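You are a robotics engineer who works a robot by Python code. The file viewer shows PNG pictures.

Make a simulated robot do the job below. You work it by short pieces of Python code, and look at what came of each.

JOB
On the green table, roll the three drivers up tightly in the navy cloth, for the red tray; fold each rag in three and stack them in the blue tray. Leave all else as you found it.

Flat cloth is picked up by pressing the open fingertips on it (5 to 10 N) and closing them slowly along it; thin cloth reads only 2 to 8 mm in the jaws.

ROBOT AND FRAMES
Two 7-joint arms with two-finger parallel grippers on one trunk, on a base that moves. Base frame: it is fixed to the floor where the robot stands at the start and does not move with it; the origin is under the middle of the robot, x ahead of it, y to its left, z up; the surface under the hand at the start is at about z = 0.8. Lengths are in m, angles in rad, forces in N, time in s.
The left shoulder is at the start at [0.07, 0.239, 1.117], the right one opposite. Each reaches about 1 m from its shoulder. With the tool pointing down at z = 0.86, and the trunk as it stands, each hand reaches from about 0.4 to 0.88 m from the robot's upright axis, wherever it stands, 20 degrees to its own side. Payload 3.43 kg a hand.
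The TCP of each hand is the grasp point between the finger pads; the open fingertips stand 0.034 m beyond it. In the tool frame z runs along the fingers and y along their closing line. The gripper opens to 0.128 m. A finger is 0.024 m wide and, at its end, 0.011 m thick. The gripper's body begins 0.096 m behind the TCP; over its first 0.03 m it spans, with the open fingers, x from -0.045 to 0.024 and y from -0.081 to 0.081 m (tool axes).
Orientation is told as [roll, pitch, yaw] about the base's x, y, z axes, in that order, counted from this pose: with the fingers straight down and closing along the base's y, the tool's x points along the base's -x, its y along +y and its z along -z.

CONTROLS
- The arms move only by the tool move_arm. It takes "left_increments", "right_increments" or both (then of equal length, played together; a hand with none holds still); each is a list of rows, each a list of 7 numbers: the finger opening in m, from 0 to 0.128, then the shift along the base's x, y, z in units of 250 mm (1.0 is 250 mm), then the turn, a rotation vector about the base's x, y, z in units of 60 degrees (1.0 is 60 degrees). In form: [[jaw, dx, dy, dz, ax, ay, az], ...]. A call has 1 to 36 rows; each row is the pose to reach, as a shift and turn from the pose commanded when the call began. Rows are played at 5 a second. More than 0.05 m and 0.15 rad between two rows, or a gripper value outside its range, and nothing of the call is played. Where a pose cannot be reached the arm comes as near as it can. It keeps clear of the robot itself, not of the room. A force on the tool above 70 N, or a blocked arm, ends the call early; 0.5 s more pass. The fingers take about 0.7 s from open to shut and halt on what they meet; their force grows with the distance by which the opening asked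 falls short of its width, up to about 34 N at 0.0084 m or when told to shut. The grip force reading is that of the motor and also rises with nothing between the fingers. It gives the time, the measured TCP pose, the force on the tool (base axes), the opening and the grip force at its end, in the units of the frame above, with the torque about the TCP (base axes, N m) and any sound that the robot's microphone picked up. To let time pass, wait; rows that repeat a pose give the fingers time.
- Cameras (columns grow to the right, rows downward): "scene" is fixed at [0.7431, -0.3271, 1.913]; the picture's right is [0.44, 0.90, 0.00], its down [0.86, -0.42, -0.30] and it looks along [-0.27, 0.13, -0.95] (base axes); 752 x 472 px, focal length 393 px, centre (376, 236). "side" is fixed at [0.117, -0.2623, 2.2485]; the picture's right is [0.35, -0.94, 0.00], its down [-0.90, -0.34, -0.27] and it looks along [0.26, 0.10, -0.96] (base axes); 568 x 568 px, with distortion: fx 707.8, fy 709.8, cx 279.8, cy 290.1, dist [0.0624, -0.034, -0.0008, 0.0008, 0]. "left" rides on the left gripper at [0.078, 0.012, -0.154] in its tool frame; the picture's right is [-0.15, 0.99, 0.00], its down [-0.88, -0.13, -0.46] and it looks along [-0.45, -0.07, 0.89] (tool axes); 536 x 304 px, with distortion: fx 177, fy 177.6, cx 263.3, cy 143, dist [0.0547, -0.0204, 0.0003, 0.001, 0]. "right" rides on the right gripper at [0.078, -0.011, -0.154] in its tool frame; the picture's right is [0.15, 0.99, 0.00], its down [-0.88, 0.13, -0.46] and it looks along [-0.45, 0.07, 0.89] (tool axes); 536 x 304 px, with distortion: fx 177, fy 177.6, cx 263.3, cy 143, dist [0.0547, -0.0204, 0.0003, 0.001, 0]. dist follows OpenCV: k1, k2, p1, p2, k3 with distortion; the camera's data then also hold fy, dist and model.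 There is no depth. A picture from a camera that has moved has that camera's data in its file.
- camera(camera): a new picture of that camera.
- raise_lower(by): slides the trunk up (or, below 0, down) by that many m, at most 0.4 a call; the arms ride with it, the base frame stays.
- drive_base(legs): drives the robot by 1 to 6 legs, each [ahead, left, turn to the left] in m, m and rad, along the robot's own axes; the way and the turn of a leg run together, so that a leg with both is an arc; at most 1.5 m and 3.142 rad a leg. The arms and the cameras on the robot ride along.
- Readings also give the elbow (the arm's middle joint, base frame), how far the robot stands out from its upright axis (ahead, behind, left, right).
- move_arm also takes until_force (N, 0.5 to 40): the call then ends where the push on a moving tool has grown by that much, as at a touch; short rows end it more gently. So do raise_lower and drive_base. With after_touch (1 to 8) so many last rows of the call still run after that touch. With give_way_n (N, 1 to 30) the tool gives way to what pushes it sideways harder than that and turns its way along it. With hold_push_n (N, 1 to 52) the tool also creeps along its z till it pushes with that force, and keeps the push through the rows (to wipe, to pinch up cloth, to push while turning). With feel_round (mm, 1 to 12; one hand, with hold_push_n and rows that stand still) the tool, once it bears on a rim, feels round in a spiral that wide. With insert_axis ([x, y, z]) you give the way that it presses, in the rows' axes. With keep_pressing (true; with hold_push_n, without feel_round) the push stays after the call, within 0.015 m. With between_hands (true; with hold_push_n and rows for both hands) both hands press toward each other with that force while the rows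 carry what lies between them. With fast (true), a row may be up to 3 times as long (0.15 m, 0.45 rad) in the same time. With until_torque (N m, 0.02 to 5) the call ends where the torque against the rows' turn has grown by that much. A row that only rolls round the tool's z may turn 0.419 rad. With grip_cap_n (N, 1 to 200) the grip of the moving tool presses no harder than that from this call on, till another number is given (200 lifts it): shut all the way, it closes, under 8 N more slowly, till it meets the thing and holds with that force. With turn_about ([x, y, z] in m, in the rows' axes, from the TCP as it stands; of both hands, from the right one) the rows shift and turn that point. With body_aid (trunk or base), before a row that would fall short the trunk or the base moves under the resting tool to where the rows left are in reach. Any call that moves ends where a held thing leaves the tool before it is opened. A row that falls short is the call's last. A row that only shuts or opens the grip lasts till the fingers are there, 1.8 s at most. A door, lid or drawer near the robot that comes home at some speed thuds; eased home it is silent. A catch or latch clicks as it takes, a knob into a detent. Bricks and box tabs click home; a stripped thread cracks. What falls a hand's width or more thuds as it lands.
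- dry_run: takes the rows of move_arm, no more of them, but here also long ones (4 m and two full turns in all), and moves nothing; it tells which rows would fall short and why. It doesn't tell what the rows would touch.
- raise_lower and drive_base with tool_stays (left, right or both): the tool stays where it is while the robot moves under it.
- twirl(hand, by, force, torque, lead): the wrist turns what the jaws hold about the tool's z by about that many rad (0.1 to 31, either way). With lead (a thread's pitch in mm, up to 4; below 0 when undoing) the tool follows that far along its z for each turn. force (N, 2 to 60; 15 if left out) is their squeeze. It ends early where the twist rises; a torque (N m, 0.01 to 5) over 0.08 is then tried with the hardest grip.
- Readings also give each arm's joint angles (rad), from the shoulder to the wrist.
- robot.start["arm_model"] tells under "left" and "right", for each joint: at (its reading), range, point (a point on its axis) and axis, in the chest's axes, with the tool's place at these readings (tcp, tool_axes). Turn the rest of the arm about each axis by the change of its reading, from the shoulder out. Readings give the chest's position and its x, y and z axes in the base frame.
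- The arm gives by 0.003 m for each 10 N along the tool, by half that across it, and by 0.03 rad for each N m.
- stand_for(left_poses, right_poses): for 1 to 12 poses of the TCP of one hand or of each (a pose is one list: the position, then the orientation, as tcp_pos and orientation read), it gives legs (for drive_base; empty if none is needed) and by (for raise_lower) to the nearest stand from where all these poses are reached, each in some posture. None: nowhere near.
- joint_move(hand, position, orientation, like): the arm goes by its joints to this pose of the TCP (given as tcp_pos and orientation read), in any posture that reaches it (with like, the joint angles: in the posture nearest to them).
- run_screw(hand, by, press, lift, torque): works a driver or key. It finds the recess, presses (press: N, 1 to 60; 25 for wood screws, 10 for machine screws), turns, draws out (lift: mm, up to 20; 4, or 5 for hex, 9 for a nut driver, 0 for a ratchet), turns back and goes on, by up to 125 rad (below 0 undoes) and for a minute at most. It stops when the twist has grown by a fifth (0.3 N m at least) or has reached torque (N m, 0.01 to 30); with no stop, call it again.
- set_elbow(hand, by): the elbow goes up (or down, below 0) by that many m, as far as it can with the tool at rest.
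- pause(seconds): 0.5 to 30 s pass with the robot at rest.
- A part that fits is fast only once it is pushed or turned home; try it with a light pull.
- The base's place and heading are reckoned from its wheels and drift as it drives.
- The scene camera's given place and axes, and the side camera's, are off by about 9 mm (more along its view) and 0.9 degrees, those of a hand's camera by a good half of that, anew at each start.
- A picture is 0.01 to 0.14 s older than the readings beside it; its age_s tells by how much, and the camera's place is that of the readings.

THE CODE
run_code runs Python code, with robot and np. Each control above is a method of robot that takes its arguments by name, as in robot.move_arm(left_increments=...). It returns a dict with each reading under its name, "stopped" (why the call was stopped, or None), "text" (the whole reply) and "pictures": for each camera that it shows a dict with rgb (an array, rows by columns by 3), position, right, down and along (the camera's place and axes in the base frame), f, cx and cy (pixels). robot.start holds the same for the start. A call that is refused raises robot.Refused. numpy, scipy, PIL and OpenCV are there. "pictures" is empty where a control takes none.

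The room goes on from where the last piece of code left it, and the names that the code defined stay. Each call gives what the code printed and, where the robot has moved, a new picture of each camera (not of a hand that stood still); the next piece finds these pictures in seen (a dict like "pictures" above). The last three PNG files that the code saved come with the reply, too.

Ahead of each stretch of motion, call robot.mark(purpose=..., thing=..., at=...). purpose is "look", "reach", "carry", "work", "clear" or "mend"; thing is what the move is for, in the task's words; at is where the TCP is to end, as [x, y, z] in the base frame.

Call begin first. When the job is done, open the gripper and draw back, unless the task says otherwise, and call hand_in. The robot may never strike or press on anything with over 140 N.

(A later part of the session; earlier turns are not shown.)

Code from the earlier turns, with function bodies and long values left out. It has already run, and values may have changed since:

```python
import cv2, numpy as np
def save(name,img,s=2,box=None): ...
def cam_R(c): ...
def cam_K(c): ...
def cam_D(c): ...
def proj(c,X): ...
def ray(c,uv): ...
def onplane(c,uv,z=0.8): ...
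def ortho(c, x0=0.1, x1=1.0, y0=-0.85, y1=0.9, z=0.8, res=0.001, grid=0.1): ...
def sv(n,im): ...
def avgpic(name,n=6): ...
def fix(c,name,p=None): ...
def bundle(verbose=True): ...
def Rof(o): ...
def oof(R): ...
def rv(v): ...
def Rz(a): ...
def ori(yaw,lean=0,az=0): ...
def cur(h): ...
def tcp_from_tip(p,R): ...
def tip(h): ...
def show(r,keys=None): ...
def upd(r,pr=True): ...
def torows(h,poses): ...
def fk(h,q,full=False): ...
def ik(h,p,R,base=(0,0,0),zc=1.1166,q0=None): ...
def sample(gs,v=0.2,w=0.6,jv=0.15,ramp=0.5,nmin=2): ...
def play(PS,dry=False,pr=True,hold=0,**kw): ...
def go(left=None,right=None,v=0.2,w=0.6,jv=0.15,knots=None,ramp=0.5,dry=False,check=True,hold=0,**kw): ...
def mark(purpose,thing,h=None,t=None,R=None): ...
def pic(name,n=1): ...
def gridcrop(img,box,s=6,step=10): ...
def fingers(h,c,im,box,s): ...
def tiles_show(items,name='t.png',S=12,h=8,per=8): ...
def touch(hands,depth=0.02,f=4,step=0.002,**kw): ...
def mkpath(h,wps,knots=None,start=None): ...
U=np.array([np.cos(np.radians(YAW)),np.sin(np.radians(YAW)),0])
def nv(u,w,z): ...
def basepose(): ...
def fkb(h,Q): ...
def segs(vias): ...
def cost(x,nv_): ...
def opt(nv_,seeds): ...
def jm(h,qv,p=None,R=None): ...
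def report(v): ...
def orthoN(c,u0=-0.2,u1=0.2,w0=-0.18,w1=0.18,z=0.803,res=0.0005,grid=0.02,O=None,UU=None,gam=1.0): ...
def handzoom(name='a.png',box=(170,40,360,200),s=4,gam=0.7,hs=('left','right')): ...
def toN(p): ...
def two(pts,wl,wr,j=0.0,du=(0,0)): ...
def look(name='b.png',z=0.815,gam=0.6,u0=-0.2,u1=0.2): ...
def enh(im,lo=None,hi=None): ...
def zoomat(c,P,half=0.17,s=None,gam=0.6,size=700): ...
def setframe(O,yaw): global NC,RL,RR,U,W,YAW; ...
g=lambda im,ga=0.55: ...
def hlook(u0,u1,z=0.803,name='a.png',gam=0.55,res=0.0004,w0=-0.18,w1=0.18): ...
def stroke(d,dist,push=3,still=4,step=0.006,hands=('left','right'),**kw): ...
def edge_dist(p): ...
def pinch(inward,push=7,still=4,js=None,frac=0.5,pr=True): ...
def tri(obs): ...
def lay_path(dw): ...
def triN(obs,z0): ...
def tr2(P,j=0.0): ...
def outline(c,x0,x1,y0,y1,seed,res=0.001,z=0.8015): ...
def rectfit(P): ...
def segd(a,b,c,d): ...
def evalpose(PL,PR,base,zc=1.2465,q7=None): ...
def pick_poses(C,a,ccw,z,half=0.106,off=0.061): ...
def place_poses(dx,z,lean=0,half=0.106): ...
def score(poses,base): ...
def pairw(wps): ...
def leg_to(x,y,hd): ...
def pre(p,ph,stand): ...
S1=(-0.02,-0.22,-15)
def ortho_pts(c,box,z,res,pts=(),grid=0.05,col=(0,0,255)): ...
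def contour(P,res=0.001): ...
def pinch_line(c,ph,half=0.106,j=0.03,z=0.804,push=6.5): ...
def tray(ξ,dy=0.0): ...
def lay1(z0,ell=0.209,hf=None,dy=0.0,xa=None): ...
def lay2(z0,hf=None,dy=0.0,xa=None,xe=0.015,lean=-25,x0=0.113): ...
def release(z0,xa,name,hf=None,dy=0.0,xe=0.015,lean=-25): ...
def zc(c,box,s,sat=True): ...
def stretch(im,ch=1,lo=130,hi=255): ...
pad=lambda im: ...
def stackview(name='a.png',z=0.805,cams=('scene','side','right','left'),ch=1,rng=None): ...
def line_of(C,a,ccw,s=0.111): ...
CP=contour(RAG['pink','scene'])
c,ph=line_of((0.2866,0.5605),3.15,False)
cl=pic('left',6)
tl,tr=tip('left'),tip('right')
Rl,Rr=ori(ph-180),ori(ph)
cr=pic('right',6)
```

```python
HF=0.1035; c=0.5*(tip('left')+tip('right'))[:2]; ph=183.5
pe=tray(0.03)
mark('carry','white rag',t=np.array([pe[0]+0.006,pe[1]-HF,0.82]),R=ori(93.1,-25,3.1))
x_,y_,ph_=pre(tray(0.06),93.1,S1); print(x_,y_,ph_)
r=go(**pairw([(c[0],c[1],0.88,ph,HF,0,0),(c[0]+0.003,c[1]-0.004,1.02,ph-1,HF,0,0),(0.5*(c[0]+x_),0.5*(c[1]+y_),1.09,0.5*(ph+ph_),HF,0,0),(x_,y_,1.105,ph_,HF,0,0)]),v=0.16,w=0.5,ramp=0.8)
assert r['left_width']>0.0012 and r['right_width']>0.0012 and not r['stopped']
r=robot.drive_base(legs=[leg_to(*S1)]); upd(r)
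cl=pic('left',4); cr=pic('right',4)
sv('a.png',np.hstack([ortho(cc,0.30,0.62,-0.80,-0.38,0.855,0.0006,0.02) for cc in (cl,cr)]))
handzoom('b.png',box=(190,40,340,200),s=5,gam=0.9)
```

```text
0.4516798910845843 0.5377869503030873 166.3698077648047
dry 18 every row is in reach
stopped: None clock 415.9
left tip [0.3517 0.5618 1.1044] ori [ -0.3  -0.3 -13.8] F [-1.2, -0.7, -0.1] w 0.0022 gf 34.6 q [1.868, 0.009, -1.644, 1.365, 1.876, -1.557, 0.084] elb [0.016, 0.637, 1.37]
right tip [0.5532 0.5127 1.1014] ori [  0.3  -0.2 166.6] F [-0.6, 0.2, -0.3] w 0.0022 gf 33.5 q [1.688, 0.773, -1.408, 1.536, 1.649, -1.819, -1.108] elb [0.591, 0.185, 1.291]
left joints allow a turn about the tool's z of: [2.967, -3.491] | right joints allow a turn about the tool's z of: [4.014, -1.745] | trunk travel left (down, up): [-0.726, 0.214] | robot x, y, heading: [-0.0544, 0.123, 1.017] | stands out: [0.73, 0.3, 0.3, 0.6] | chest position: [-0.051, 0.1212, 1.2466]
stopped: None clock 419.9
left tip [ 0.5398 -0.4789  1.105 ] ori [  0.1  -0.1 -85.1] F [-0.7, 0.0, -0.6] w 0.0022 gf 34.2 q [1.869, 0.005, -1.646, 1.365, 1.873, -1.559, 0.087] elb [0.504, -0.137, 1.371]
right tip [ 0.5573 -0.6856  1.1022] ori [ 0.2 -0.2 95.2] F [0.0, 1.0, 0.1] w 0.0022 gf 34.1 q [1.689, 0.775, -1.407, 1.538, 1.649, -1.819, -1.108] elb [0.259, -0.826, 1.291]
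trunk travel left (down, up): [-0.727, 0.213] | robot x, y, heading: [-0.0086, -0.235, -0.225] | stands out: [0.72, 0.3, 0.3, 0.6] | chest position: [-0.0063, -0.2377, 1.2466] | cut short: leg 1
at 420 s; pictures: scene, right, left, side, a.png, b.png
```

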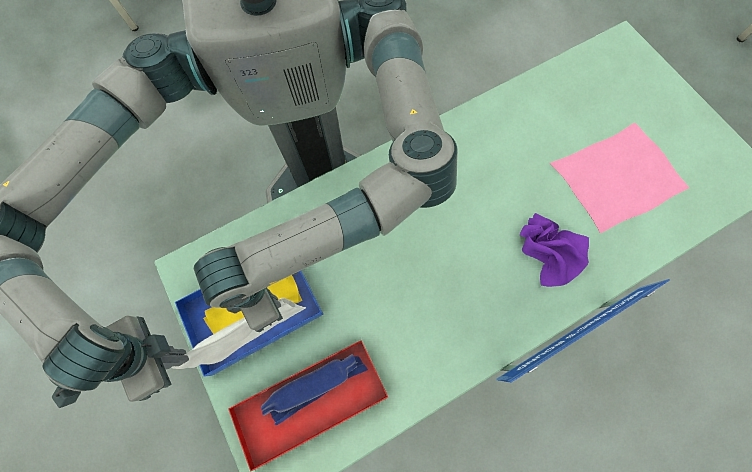

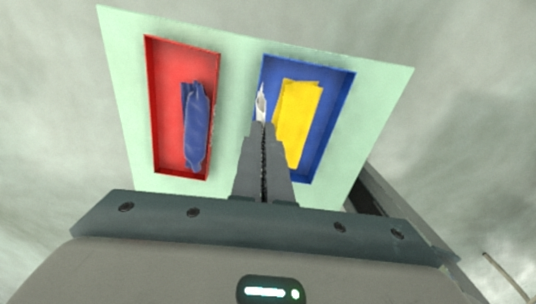

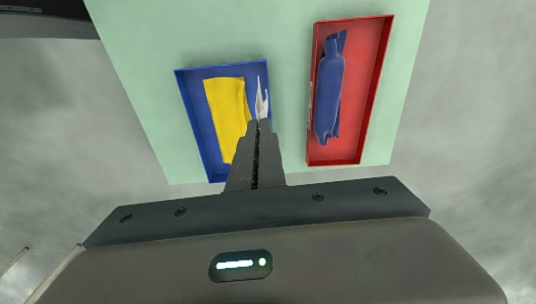

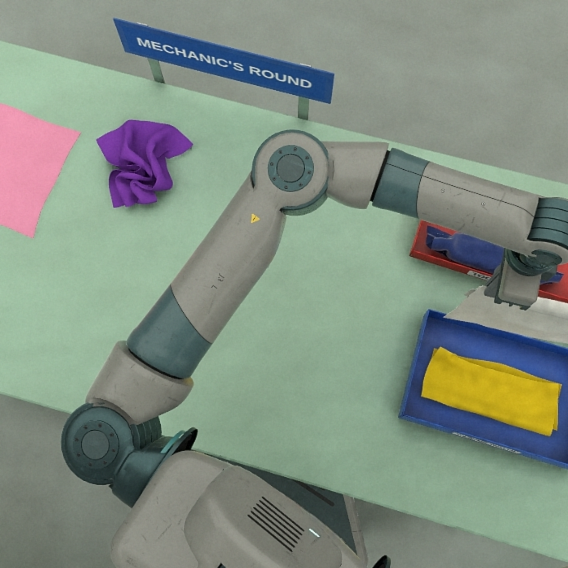

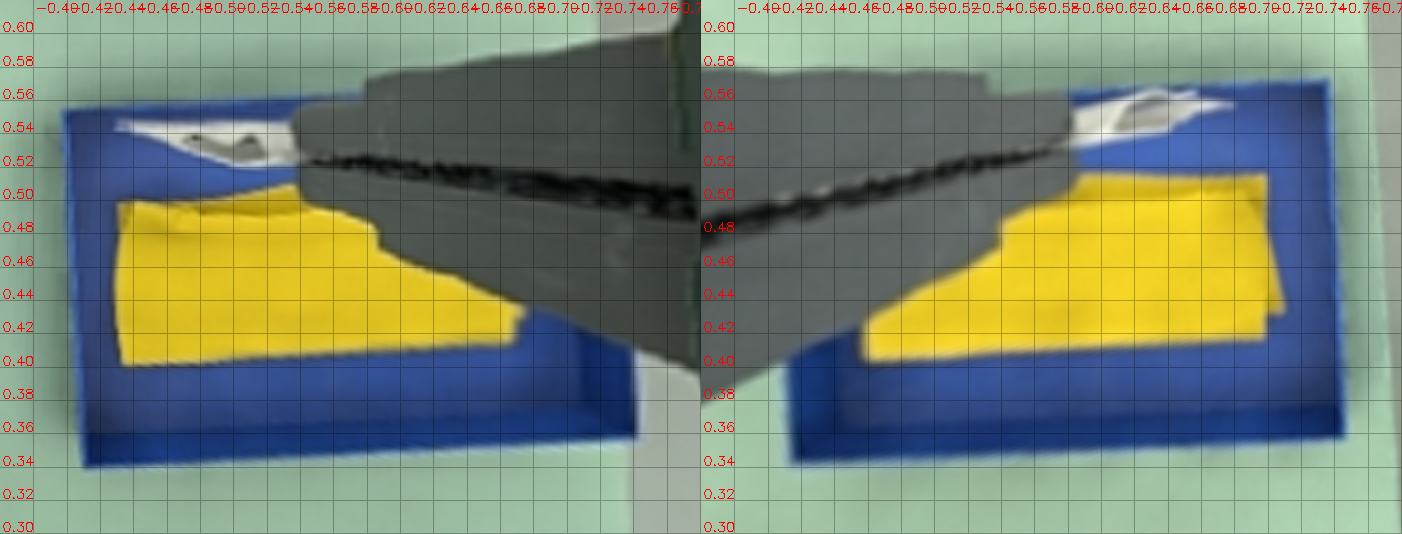

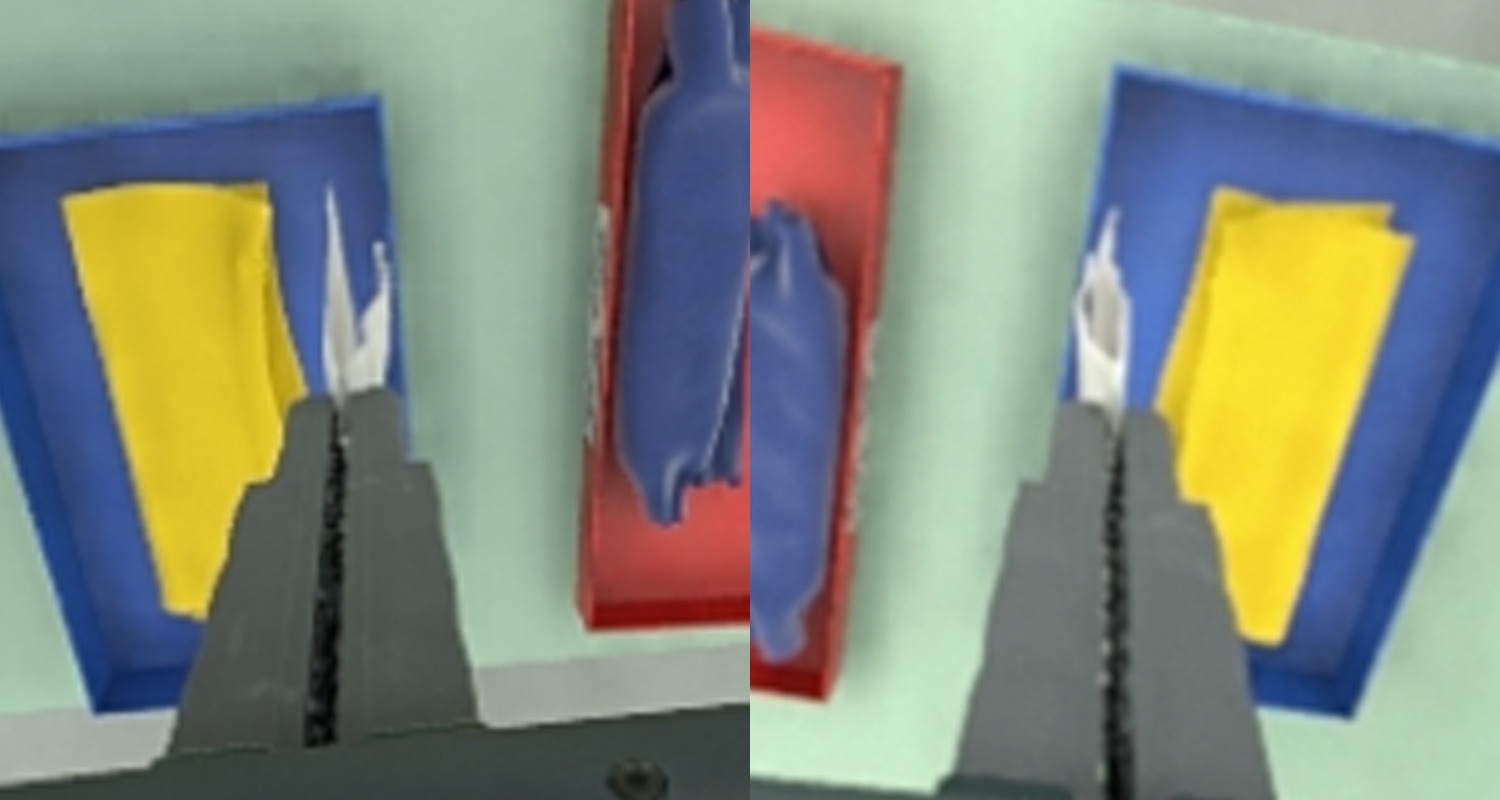

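```python
TC=np.array([0.4565,-0.593]); TY=3.0; DY=0.004; xa=0.045; z0=0.812
mark('work','white rag',t=np.array([*(tray(0.032,DY-HF)),0.824]),R=ori(93,-28,3))
def lay1(z0,xa,dy,ell=0.203,x1=0.112):
    P=[(-0.016,ell+0.045),(-0.012,ell+0.018),(0.002,ell),(0.06,ell-0.05),(x1,0.106)]
    return pairw([(*tray(xa-x,dy),z0+h,90+TY,HF,0,0) for x,h in P])
go(**lay1(z0,xa,DY),v=0.085)
def laycheck(z):
    sv('a.png',np.hstack([ortho(pic(n,4),0.32,0.60,-0.78,-0.40,z,0.0006,0.02) for n in ('left','right')]))
    sv('b.png',np.hstack([ortho(pic(n,4),0.32,0.60,-0.78,-0.40,z,0.0006,0.02) for n in ('scene','side')]))
laycheck(0.814)
```

```text
dry 18 every row is in reach
stopped: None clock 424.4
left tip [ 0.384  -0.4885  0.9178] ori [  0.1   0.1 -86.8] F [-0.8, 0.1, -0.3] w 0.0022 gf 33.9 q [1.669, -0.103, -1.82, 1.754, 1.616, -1.299, 0.55] elb [0.505, -0.184, 1.279]
right tip [ 0.3949 -0.6949  0.918 ] ori [ 0.2 -0.2 93.2] F [0.7, 0.4, 0.5] w 0.0022 gf 33.9 q [1.381, 1.136, -1.494, 2.1, 1.454, -1.529, -0.888] elb [0.121, -0.894, 1.209]
left joints allow a turn about the tool's z of: [3.491, -2.443] | right joints allow a turn about the tool's z of: [3.84, -2.094] | trunk travel left (down, up): [-0.727, 0.213] | robot x, y, heading: [-0.0086, -0.235, -0.225] | stands out: [0.57, 0.3, 0.3, 0.69] | chest position: [-0.007, -0.2376, 1.246]
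at 425 s; pictures: scene, right, left, side, a.png, b.png
```

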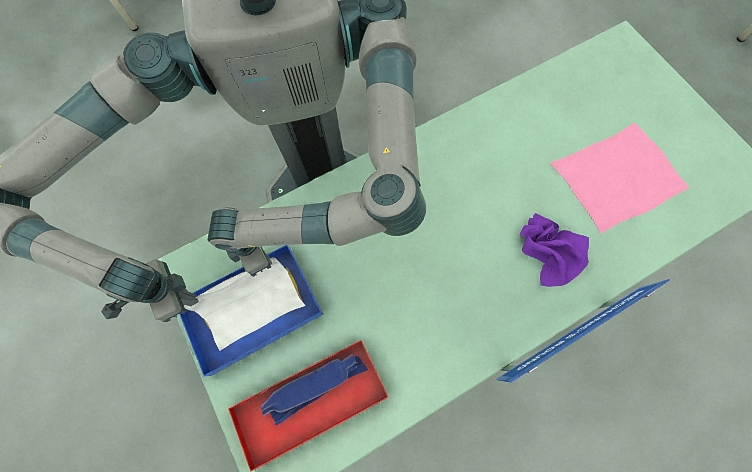

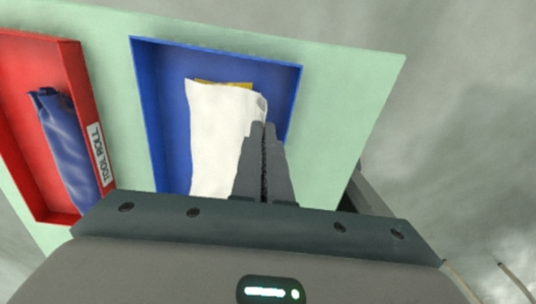

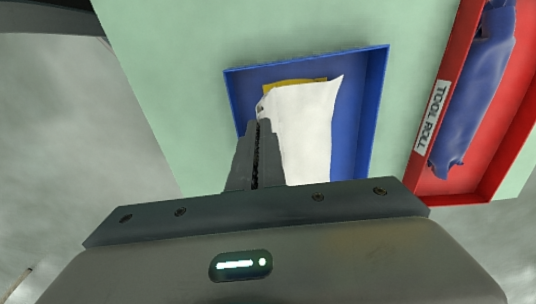

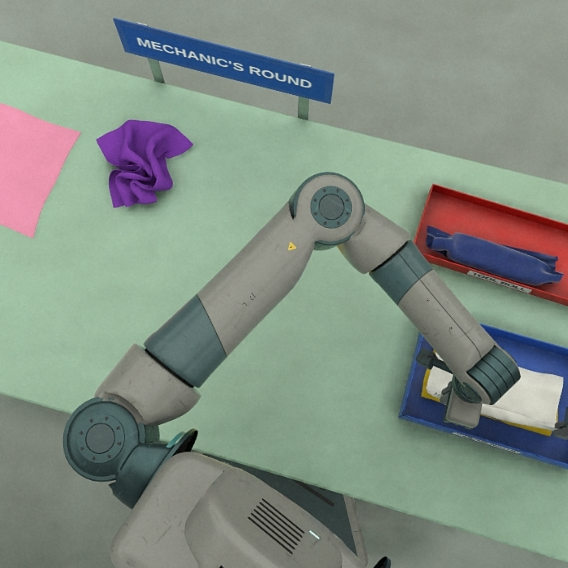

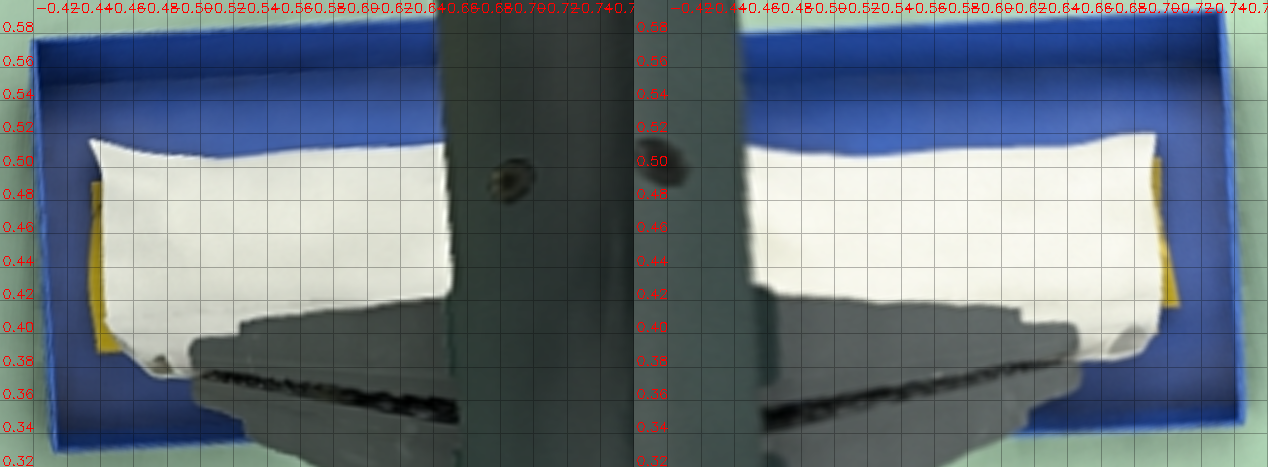

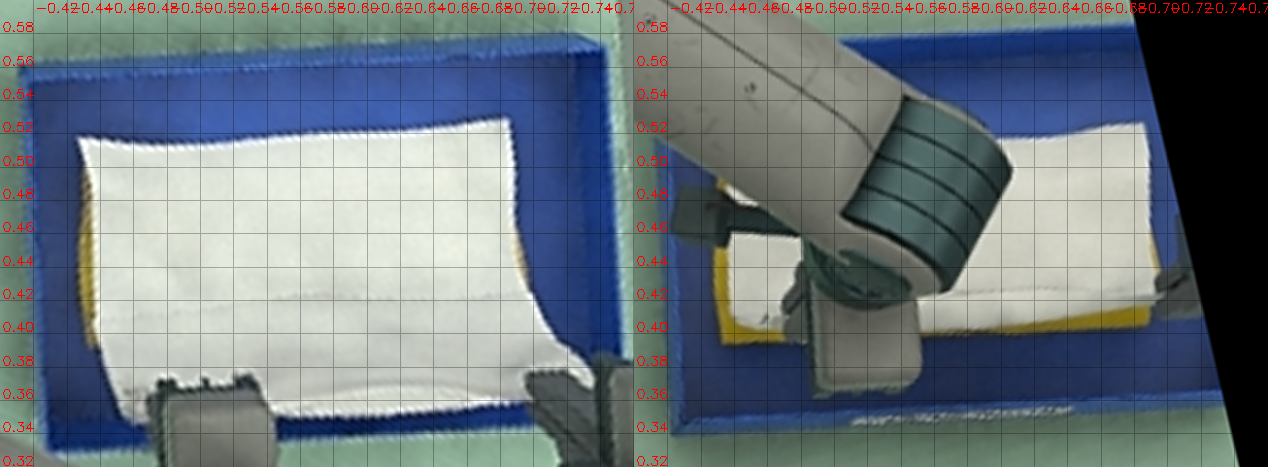

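```python
xa=0.054
def lay2(z0,xa,dy,xe=0.013,lean=-30,x0=0.118):
    P=[(x0,0.088,0),(x0-0.02,0.066,lean*0.15),(0.063,0.042,lean*0.5),(0.032,0.021,lean*0.88),(xe,0.0135,lean)]
    return pairw([(*tray(xa-x,dy),z0+h,90+TY,HF,le,0) for x,h,le in P])
go(**lay2(z0+0.002,xa,DY),v=0.07,w=0.35)
laycheck(0.82)
```

```text
dry 15 every row is in reach
stopped: None clock 428.1
left tip [ 0.492  -0.4836  0.8279] ori [-29.9  -0.3 -87.2] F [-0.4, 0.0, 0.0] w 0.0022 gf 33.9 q [1.337, -0.066, -1.7, 0.967, 1.946, -1.482, -0.316] elb [0.499, -0.168, 1.1449]
right tip [ 0.5034 -0.6903  0.8269] ori [29.7  0.  92.8] F [0.2, 0.5, 0.4] w 0.0022 gf 34.0 q [1.323, 0.567, -1.618, 1.126, 1.606, -1.812, -1.269] elb [0.316, -0.763, 1.153]
left joints allow a turn about the tool's z of: [2.618, -3.491] | right joints allow a turn about the tool's z of: [4.189, -1.571] | trunk travel left (down, up): [-0.727, 0.213] | robot x, y, heading: [-0.0086, -0.235, -0.225] | stands out: [0.8, 0.3, 0.3, 0.52] | chest position: [-0.0055, -0.2371, 1.2471]
at 428 s; pictures: scene, right, left, side, a.png, b.png
```

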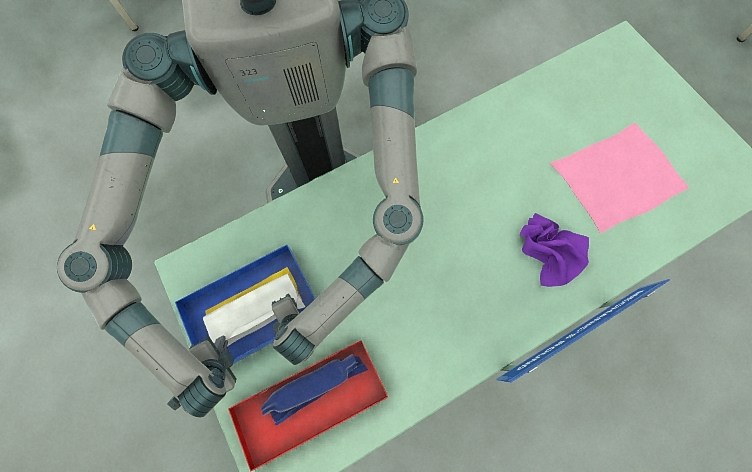

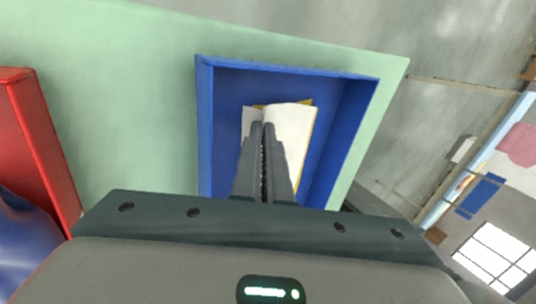

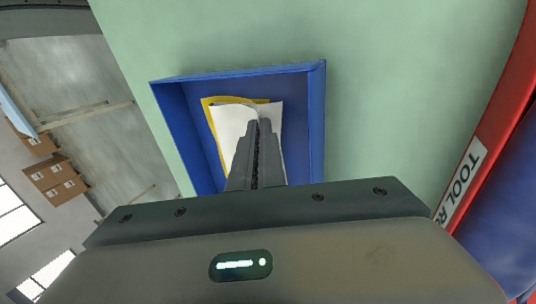

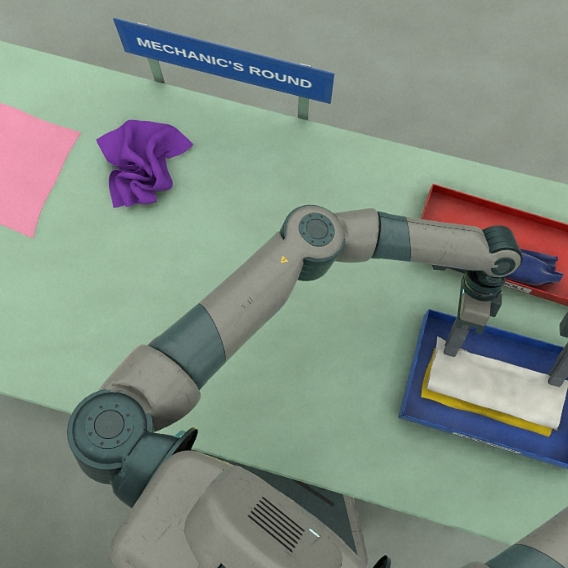

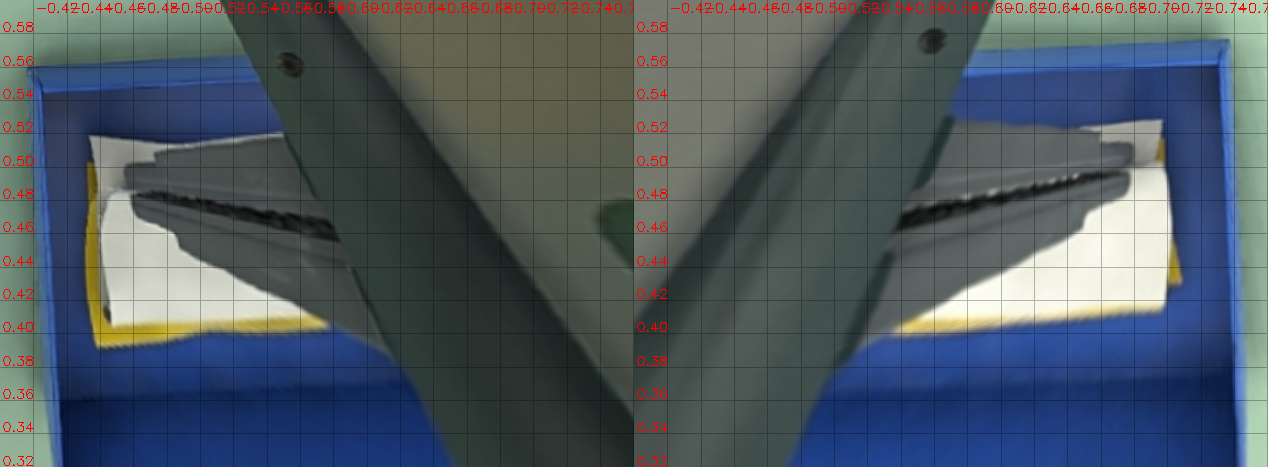

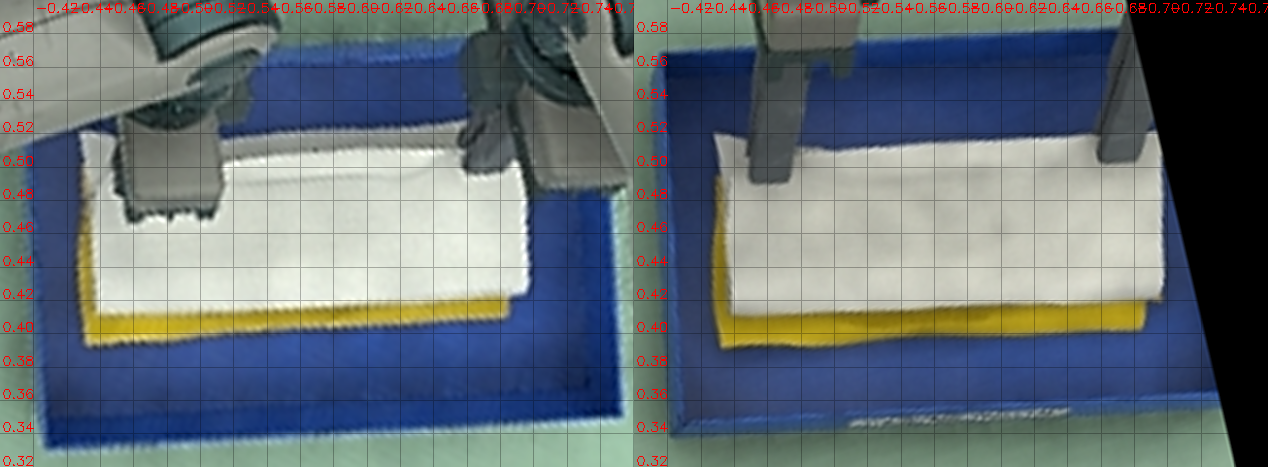

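```python
up=release(z0+0.004,xa,'white rag',dy=DY,xe=0.013,lean=-30)
go(**pairw([up[0],(*tray(xa-0.005,DY),0.885,93,0.09,-6,0.012)]),v=0.12,w=0.5)
stackview(z=0.82,ch=2,rng=dict(scene=(130,250),side=(110,220),right=(130,255),left=(100,230)))
```

```text
dry 8 every row is in reach
stopped: None clock 430.8
left tip [ 0.5008 -0.4963  0.8851] ori [ -5.9  -0.2 -86.6] F [-0.1, 0.0, -0.9] w 0.0123 gf 0.0 q [1.569, -0.049, -1.827, 1.374, 1.723, -1.302, 0.105] elb [0.514, -0.163, 1.239]
right tip [ 0.5107 -0.6764  0.8849] ori [ 6.1  0.1 93.1] F [0.6, 0.6, 0.1] w 0.014 gf 0.2 q [1.389, 0.822, -1.538, 1.653, 1.489, -1.571, -1.018] elb [0.241, -0.836, 1.192]
left joints allow a turn about the tool's z of: [2.967, -2.967] | right joints allow a turn about the tool's z of: [4.014, -1.92] | trunk travel left (down, up): [-0.727, 0.213] | robot x, y, heading: [-0.0086, -0.235, -0.225] | stands out: [0.69, 0.3, 0.3, 0.61] | chest position: [-0.0057, -0.2373, 1.2475]
at 431 s; pictures: scene, right, left, side, a.png
```

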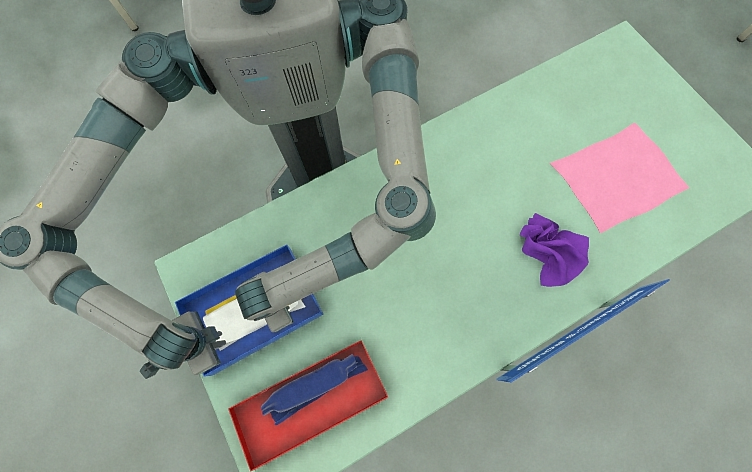

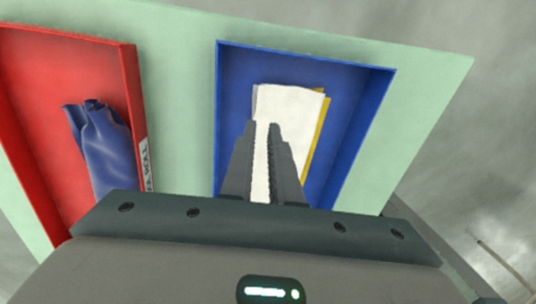

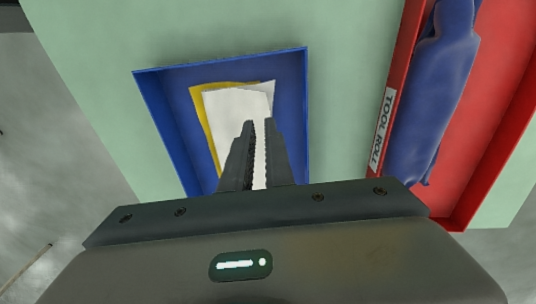

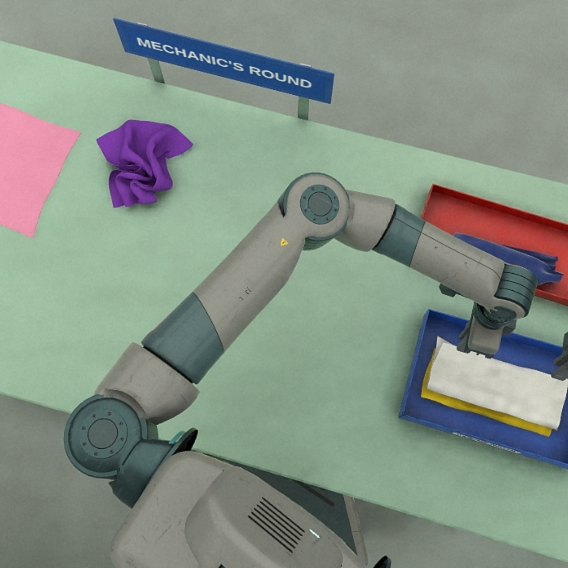

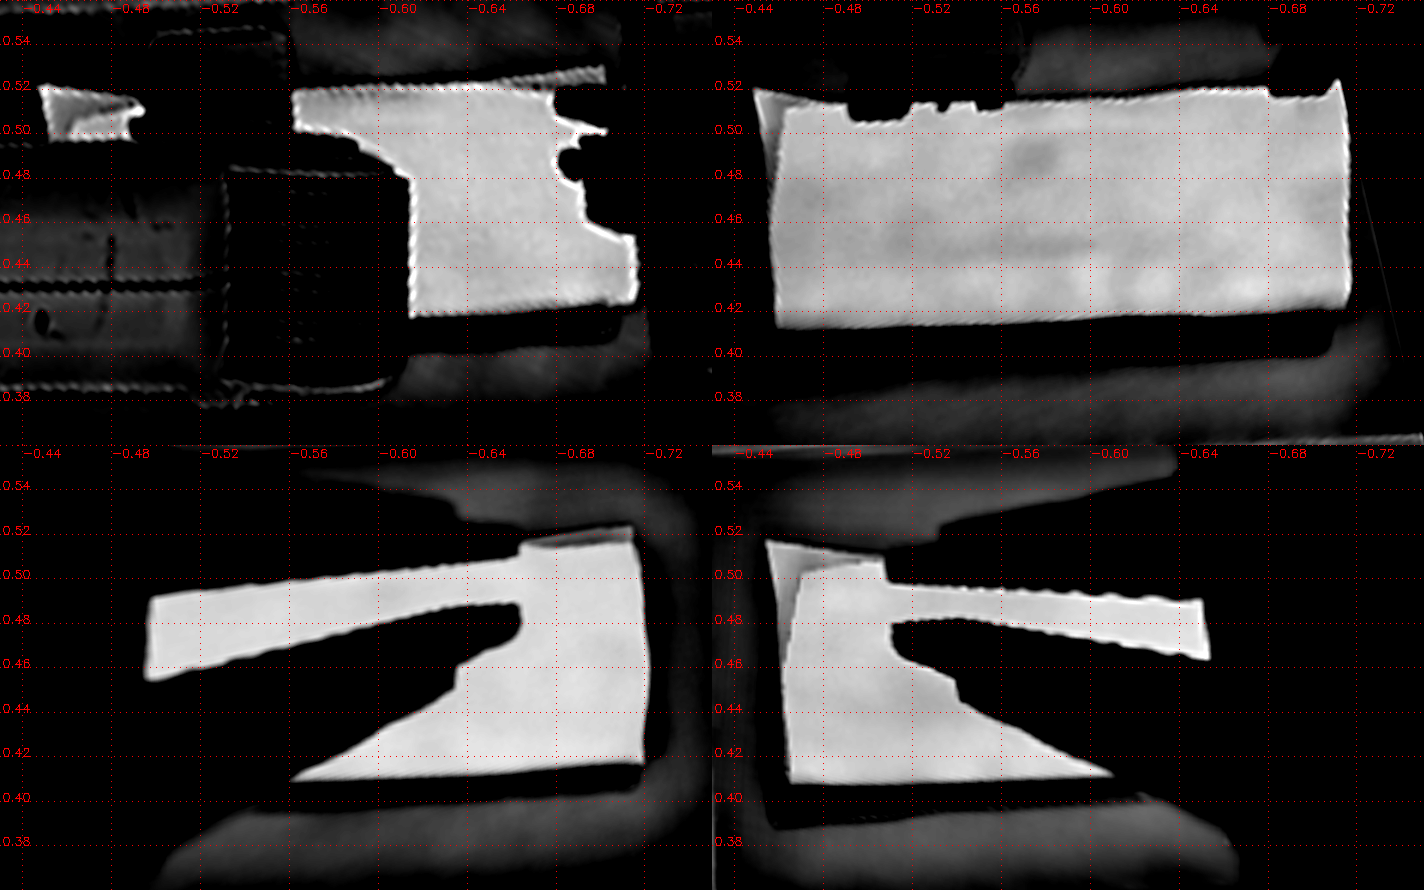

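```python
S3=(-0.03,0.37,43)
cp_,pp_=line_of((0.5704,0.5975),0.0,False)
mark('reach','pink rag',t=np.array([cp_[0]+0.106,cp_[1],0.804]),R=ori(pp_))
x_,y_,ph_=pre(cp_-np.array([0.02,0.02]),pp_-4,S3); print(x_,y_,ph_)
go(**pairw([(0.515,-0.56,0.925,97,0.1,0,0.025),(x_,y_,0.925,ph_,0.106,0,0.038)]),v=0.2)
r=robot.drive_base(legs=[leg_to(*S3)]); upd(r)
cl=pic('left',4); cr=pic('right',4)
sv('a.png',np.hstack([ortho_pts(cc,(0.39,0.76,0.38,0.81),0.8015,0.0006,CP[::8]) for cc in (cl,cr)]))
```

```text
0.5333819000768344 -0.5689191967963274 120.10844960955647
dry 8 every row is in reach
stopped: None clock 433.0
left tip [ 0.48   -0.477   0.9252] ori [  0.1   0.1 -59.9] F [0.1, 0.2, -0.5] w 0.0378 gf 0.1 q [1.684, -0.023, -1.847, 1.583, 1.681, -1.293, 0.754] elb [0.517, -0.151, 1.287]
right tip [ 0.5858 -0.6605  0.9247] ori [ -0.1  -0.2 119.8] F [-0.5, 0.4, 0.3] w 0.0381 gf 0.0 q [1.447, 0.719, -1.499, 1.51, 1.477, -1.55, -1.529] elb [0.279, -0.81, 1.207]
left joints allow a turn about the tool's z of: [3.665, -2.269] | right joints allow a turn about the tool's z of: [4.538, -1.396] | trunk travel left (down, up): [-0.727, 0.213] | robot x, y, heading: [-0.0086, -0.235, -0.225] | stands out: [0.76, 0.3, 0.3, 0.58] | chest position: [-0.0058, -0.237, 1.2475]
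stopped: None clock 437.0
left tip [0.445  0.6507 0.9253] ori [ 0.   0.1 -4.8] F [0.0, -0.4, 0.2] w 0.0378 gf 0.1 q [1.684, -0.021, -1.847, 1.583, 1.681, -1.293, 0.752] elb [0.199, 0.867, 1.287]
right tip [0.6557 0.6326 0.9247] ori [ -0.1  -0.1 174.9] F [0.2, 0.4, -0.3] w 0.0381 gf 0.0 q [1.445, 0.719, -1.499, 1.511, 1.475, -1.548, -1.527] elb [0.604, 0.294, 1.207]
trunk travel left (down, up): [-0.728, 0.212] | robot x, y, heading: [-0.0379, 0.3871, 0.739] | stands out: [0.76, 0.3, 0.3, 0.58] | chest position: [-0.0297, 0.3892, 1.2475] | cut short: leg 1
at 437 s; pictures: scene, right, left, side, a.png
```

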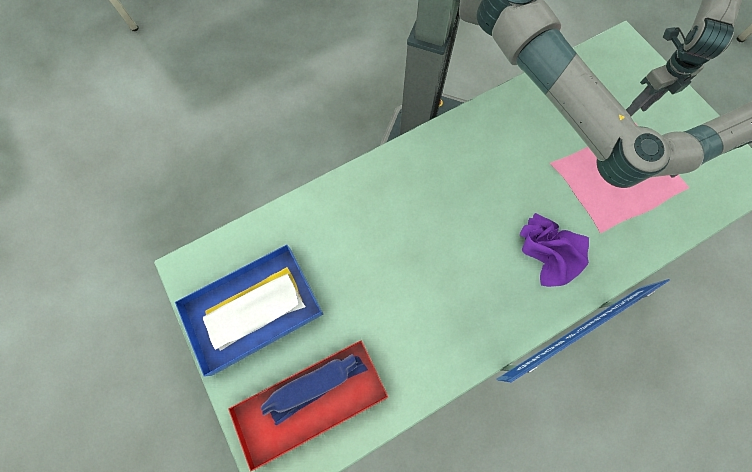

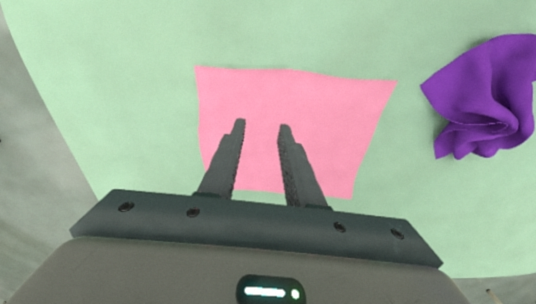

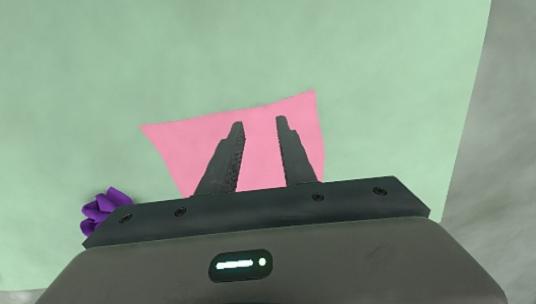

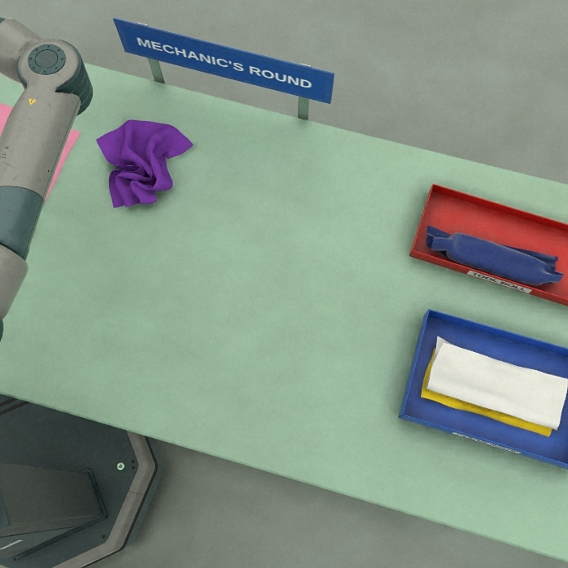

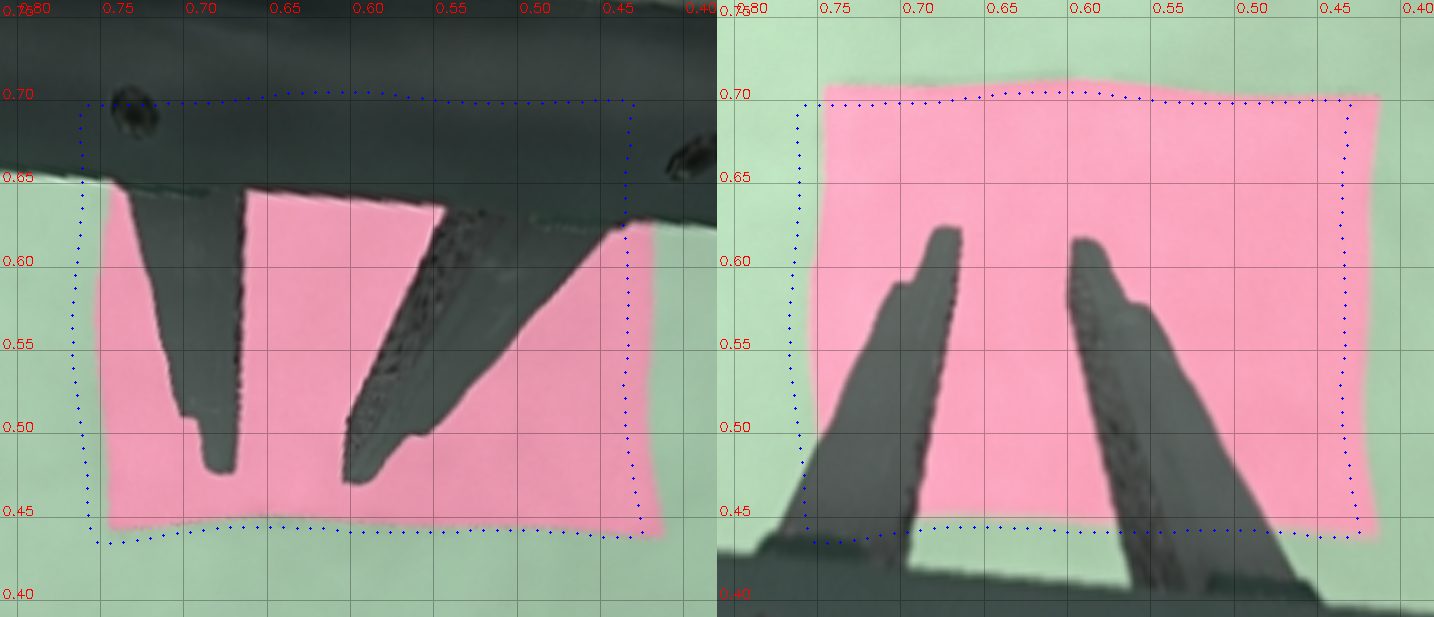

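```python
c,ph=line_of((0.579,0.584),-1.4,False); print(c,ph)
mark('reach','pink rag',t=np.array([c[0]+0.106,c[1]-0.003,0.804]),R=ori(ph))
go(**pairw([(c[0]-0.01,c[1],0.865,ph-1,0.106,0,0.038),(c[0],c[1],0.825,ph,0.106,0,0.038),(c[0],c[1],0.804,ph,0.106,0,0.038)]),v=0.13,pr=False)
r=pinch({'left':U,'right':U},push=5.5,still=3,js=[0.033,0.028,0.023,0.018,0.013,0.0],frac=0.0)
cl=pic('left',3); cr=pic('right',3)
sv('a.png',np.hstack([ortho(cc,0.41,0.75,0.38,0.78,0.8015,0.0006,0.02) for cc in (cl,cr)]))
```

```text
[0.5803 0.638 ] 178.6
dry 8 every row is in reach
stopped: None clock 442.0
left tip [0.4746 0.6397 0.8015] ori [-0.1  0.2 -1.5] F [-0.4, -1.7, 5.1] w 0.0022 gf 34.3 q [1.482, -0.126, -1.951, 1.351, 1.562, -1.19, 0.731] elb [0.222, 0.83, 1.199]
right tip [0.6862 0.635  0.8015] ori [ -0.2   0.3 178.6] F [0.1, -0.5, 6.8] w 0.0022 gf 33.7 q [1.283, 0.653, -1.538, 1.293, 1.379, -1.367, -1.723] elb [0.591, 0.315, 1.147]
left joints allow a turn about the tool's z of: [3.665, -2.269] | right joints allow a turn about the tool's z of: [5.585, -1.222] | trunk travel left (down, up): [-0.728, 0.212] | robot x, y, heading: [-0.0379, 0.3871, 0.739] | stands out: [0.79, 0.3, 0.3, 0.55] | chest position: [-0.0304, 0.388, 1.2483]
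at 442 s; pictures: scene, right, left, side, a.png
```

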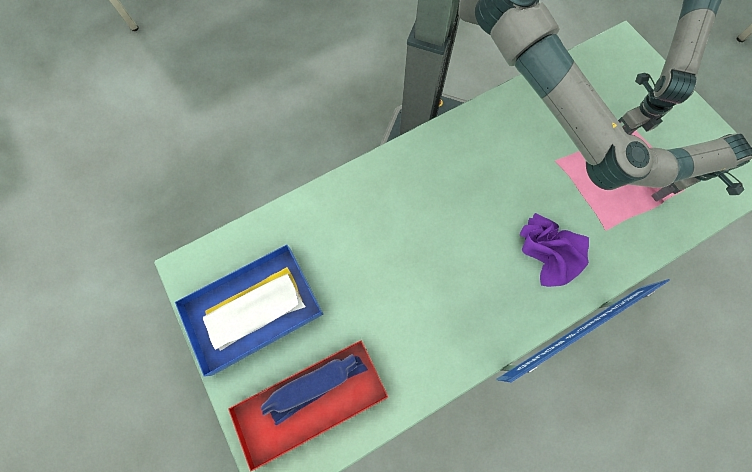

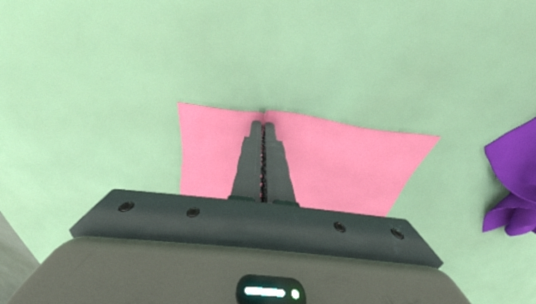

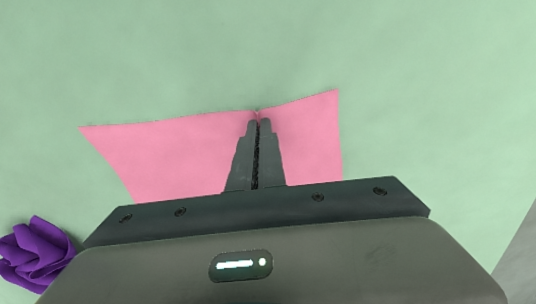

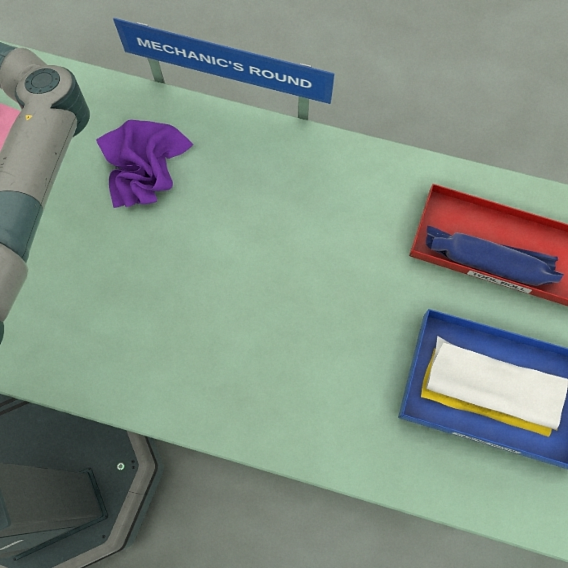

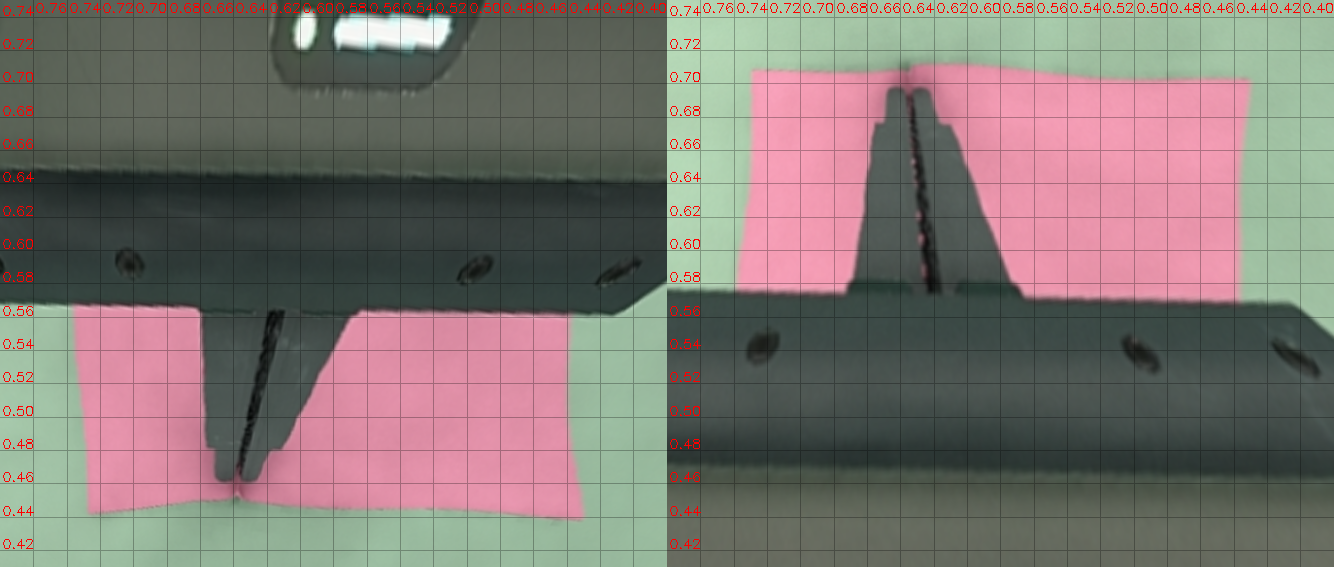

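```python
HF=0.5*np.linalg.norm(tip('left')-tip('right'))-0.0006; print(HF)
pe=tray(0.035)
mark('carry','pink rag',t=np.array([pe[0]+0.006,pe[1]-HF,0.835]),R=ori(93.1,-30,3.1))
S1b=(-0.015,-0.225,-14)
x_,y_,ph_=pre(tray(0.055),93.1,S1b); print(x_,y_,ph_)
r=go(**pairw([(c[0],c[1],0.89,ph,HF,0,0),(c[0]+0.002,c[1]-0.008,1.02,ph-2,HF,0,0),(0.5*(c[0]+x_),0.5*(c[1]+y_),1.09,0.5*(ph+ph_),HF,0,0),(x_,y_,1.105,ph_,HF,0,0)]),v=0.16,w=0.5,ramp=0.8)
assert r['left_width']>0.0012 and r['right_width']>0.0012 and not r['stopped']
r=robot.drive_base(legs=[leg_to(*S1b)]); upd(r)
cl=pic('left',4); cr=pic('right',4)
sv('a.png',np.hstack([ortho(cc,0.30,0.62,-0.80,-0.38,0.855,0.0006,0.02) for cc in (cl,cr)]))
sv('b.png',np.hstack([ortho(cc,0.30,0.62,-0.80,-0.38,0.822,0.0006,0.02) for cc in (cl,cr)]))
```

```text
0.1052146038340506
0.5577771498640204 0.6229078549183826 149.44158106016783
dry 17 every row is in reach
stopped: None clock 445.9
left tip [0.4676 0.6769 1.1028] ori [ -0.1  -0.1 -30.4] F [-0.3, -0.7, -0.5] w 0.0022 gf 34.3 q [1.852, 0.005, -1.604, 1.435, 1.85, -1.574, 0.159] elb [0.182, 0.865, 1.365]
right tip [0.6489 0.5697 1.102 ] ori [  0.2  -0.1 149.5] F [0.0, 1.1, -0.1] w 0.0022 gf 34.1 q [1.691, 0.838, -1.403, 1.634, 1.669, -1.82, -1.058] elb [0.605, 0.243, 1.289]
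left joints allow a turn about the tool's z of: [3.142, -3.316] | right joints allow a turn about the tool's z of: [4.014, -1.92] | trunk travel left (down, up): [-0.728, 0.212] | robot x, y, heading: [-0.0379, 0.3871, 0.739] | stands out: [0.7, 0.3, 0.3, 0.62] | chest position: [-0.0294, 0.3885, 1.2465]
stopped: None clock 450.1
left tip [ 0.5067 -0.4975  1.1029] ori [  0.    0.  -86.1] F [-1.2, -0.6, -0.7] w 0.0022 gf 33.8 q [1.852, 0.003, -1.604, 1.435, 1.85, -1.573, 0.161] elb [0.501, -0.155, 1.365]
right tip [ 0.52   -0.7077  1.102 ] ori [ 0.1 -0.3 93.8] F [-0.5, 0.9, -0.1] w 0.0022 gf 34.2 q [1.689, 0.84, -1.401, 1.635, 1.669, -1.82, -1.058] elb [0.226, -0.855, 1.289]
trunk travel left (down, up): [-0.727, 0.213] | robot x, y, heading: [-0.0184, -0.244, -0.234] | stands out: [0.7, 0.3, 0.3, 0.62] | chest position: [-0.0116, -0.2493, 1.2465] | cut short: leg 1
at 450 s; pictures: scene, right, left, side, a.png, b.png
```

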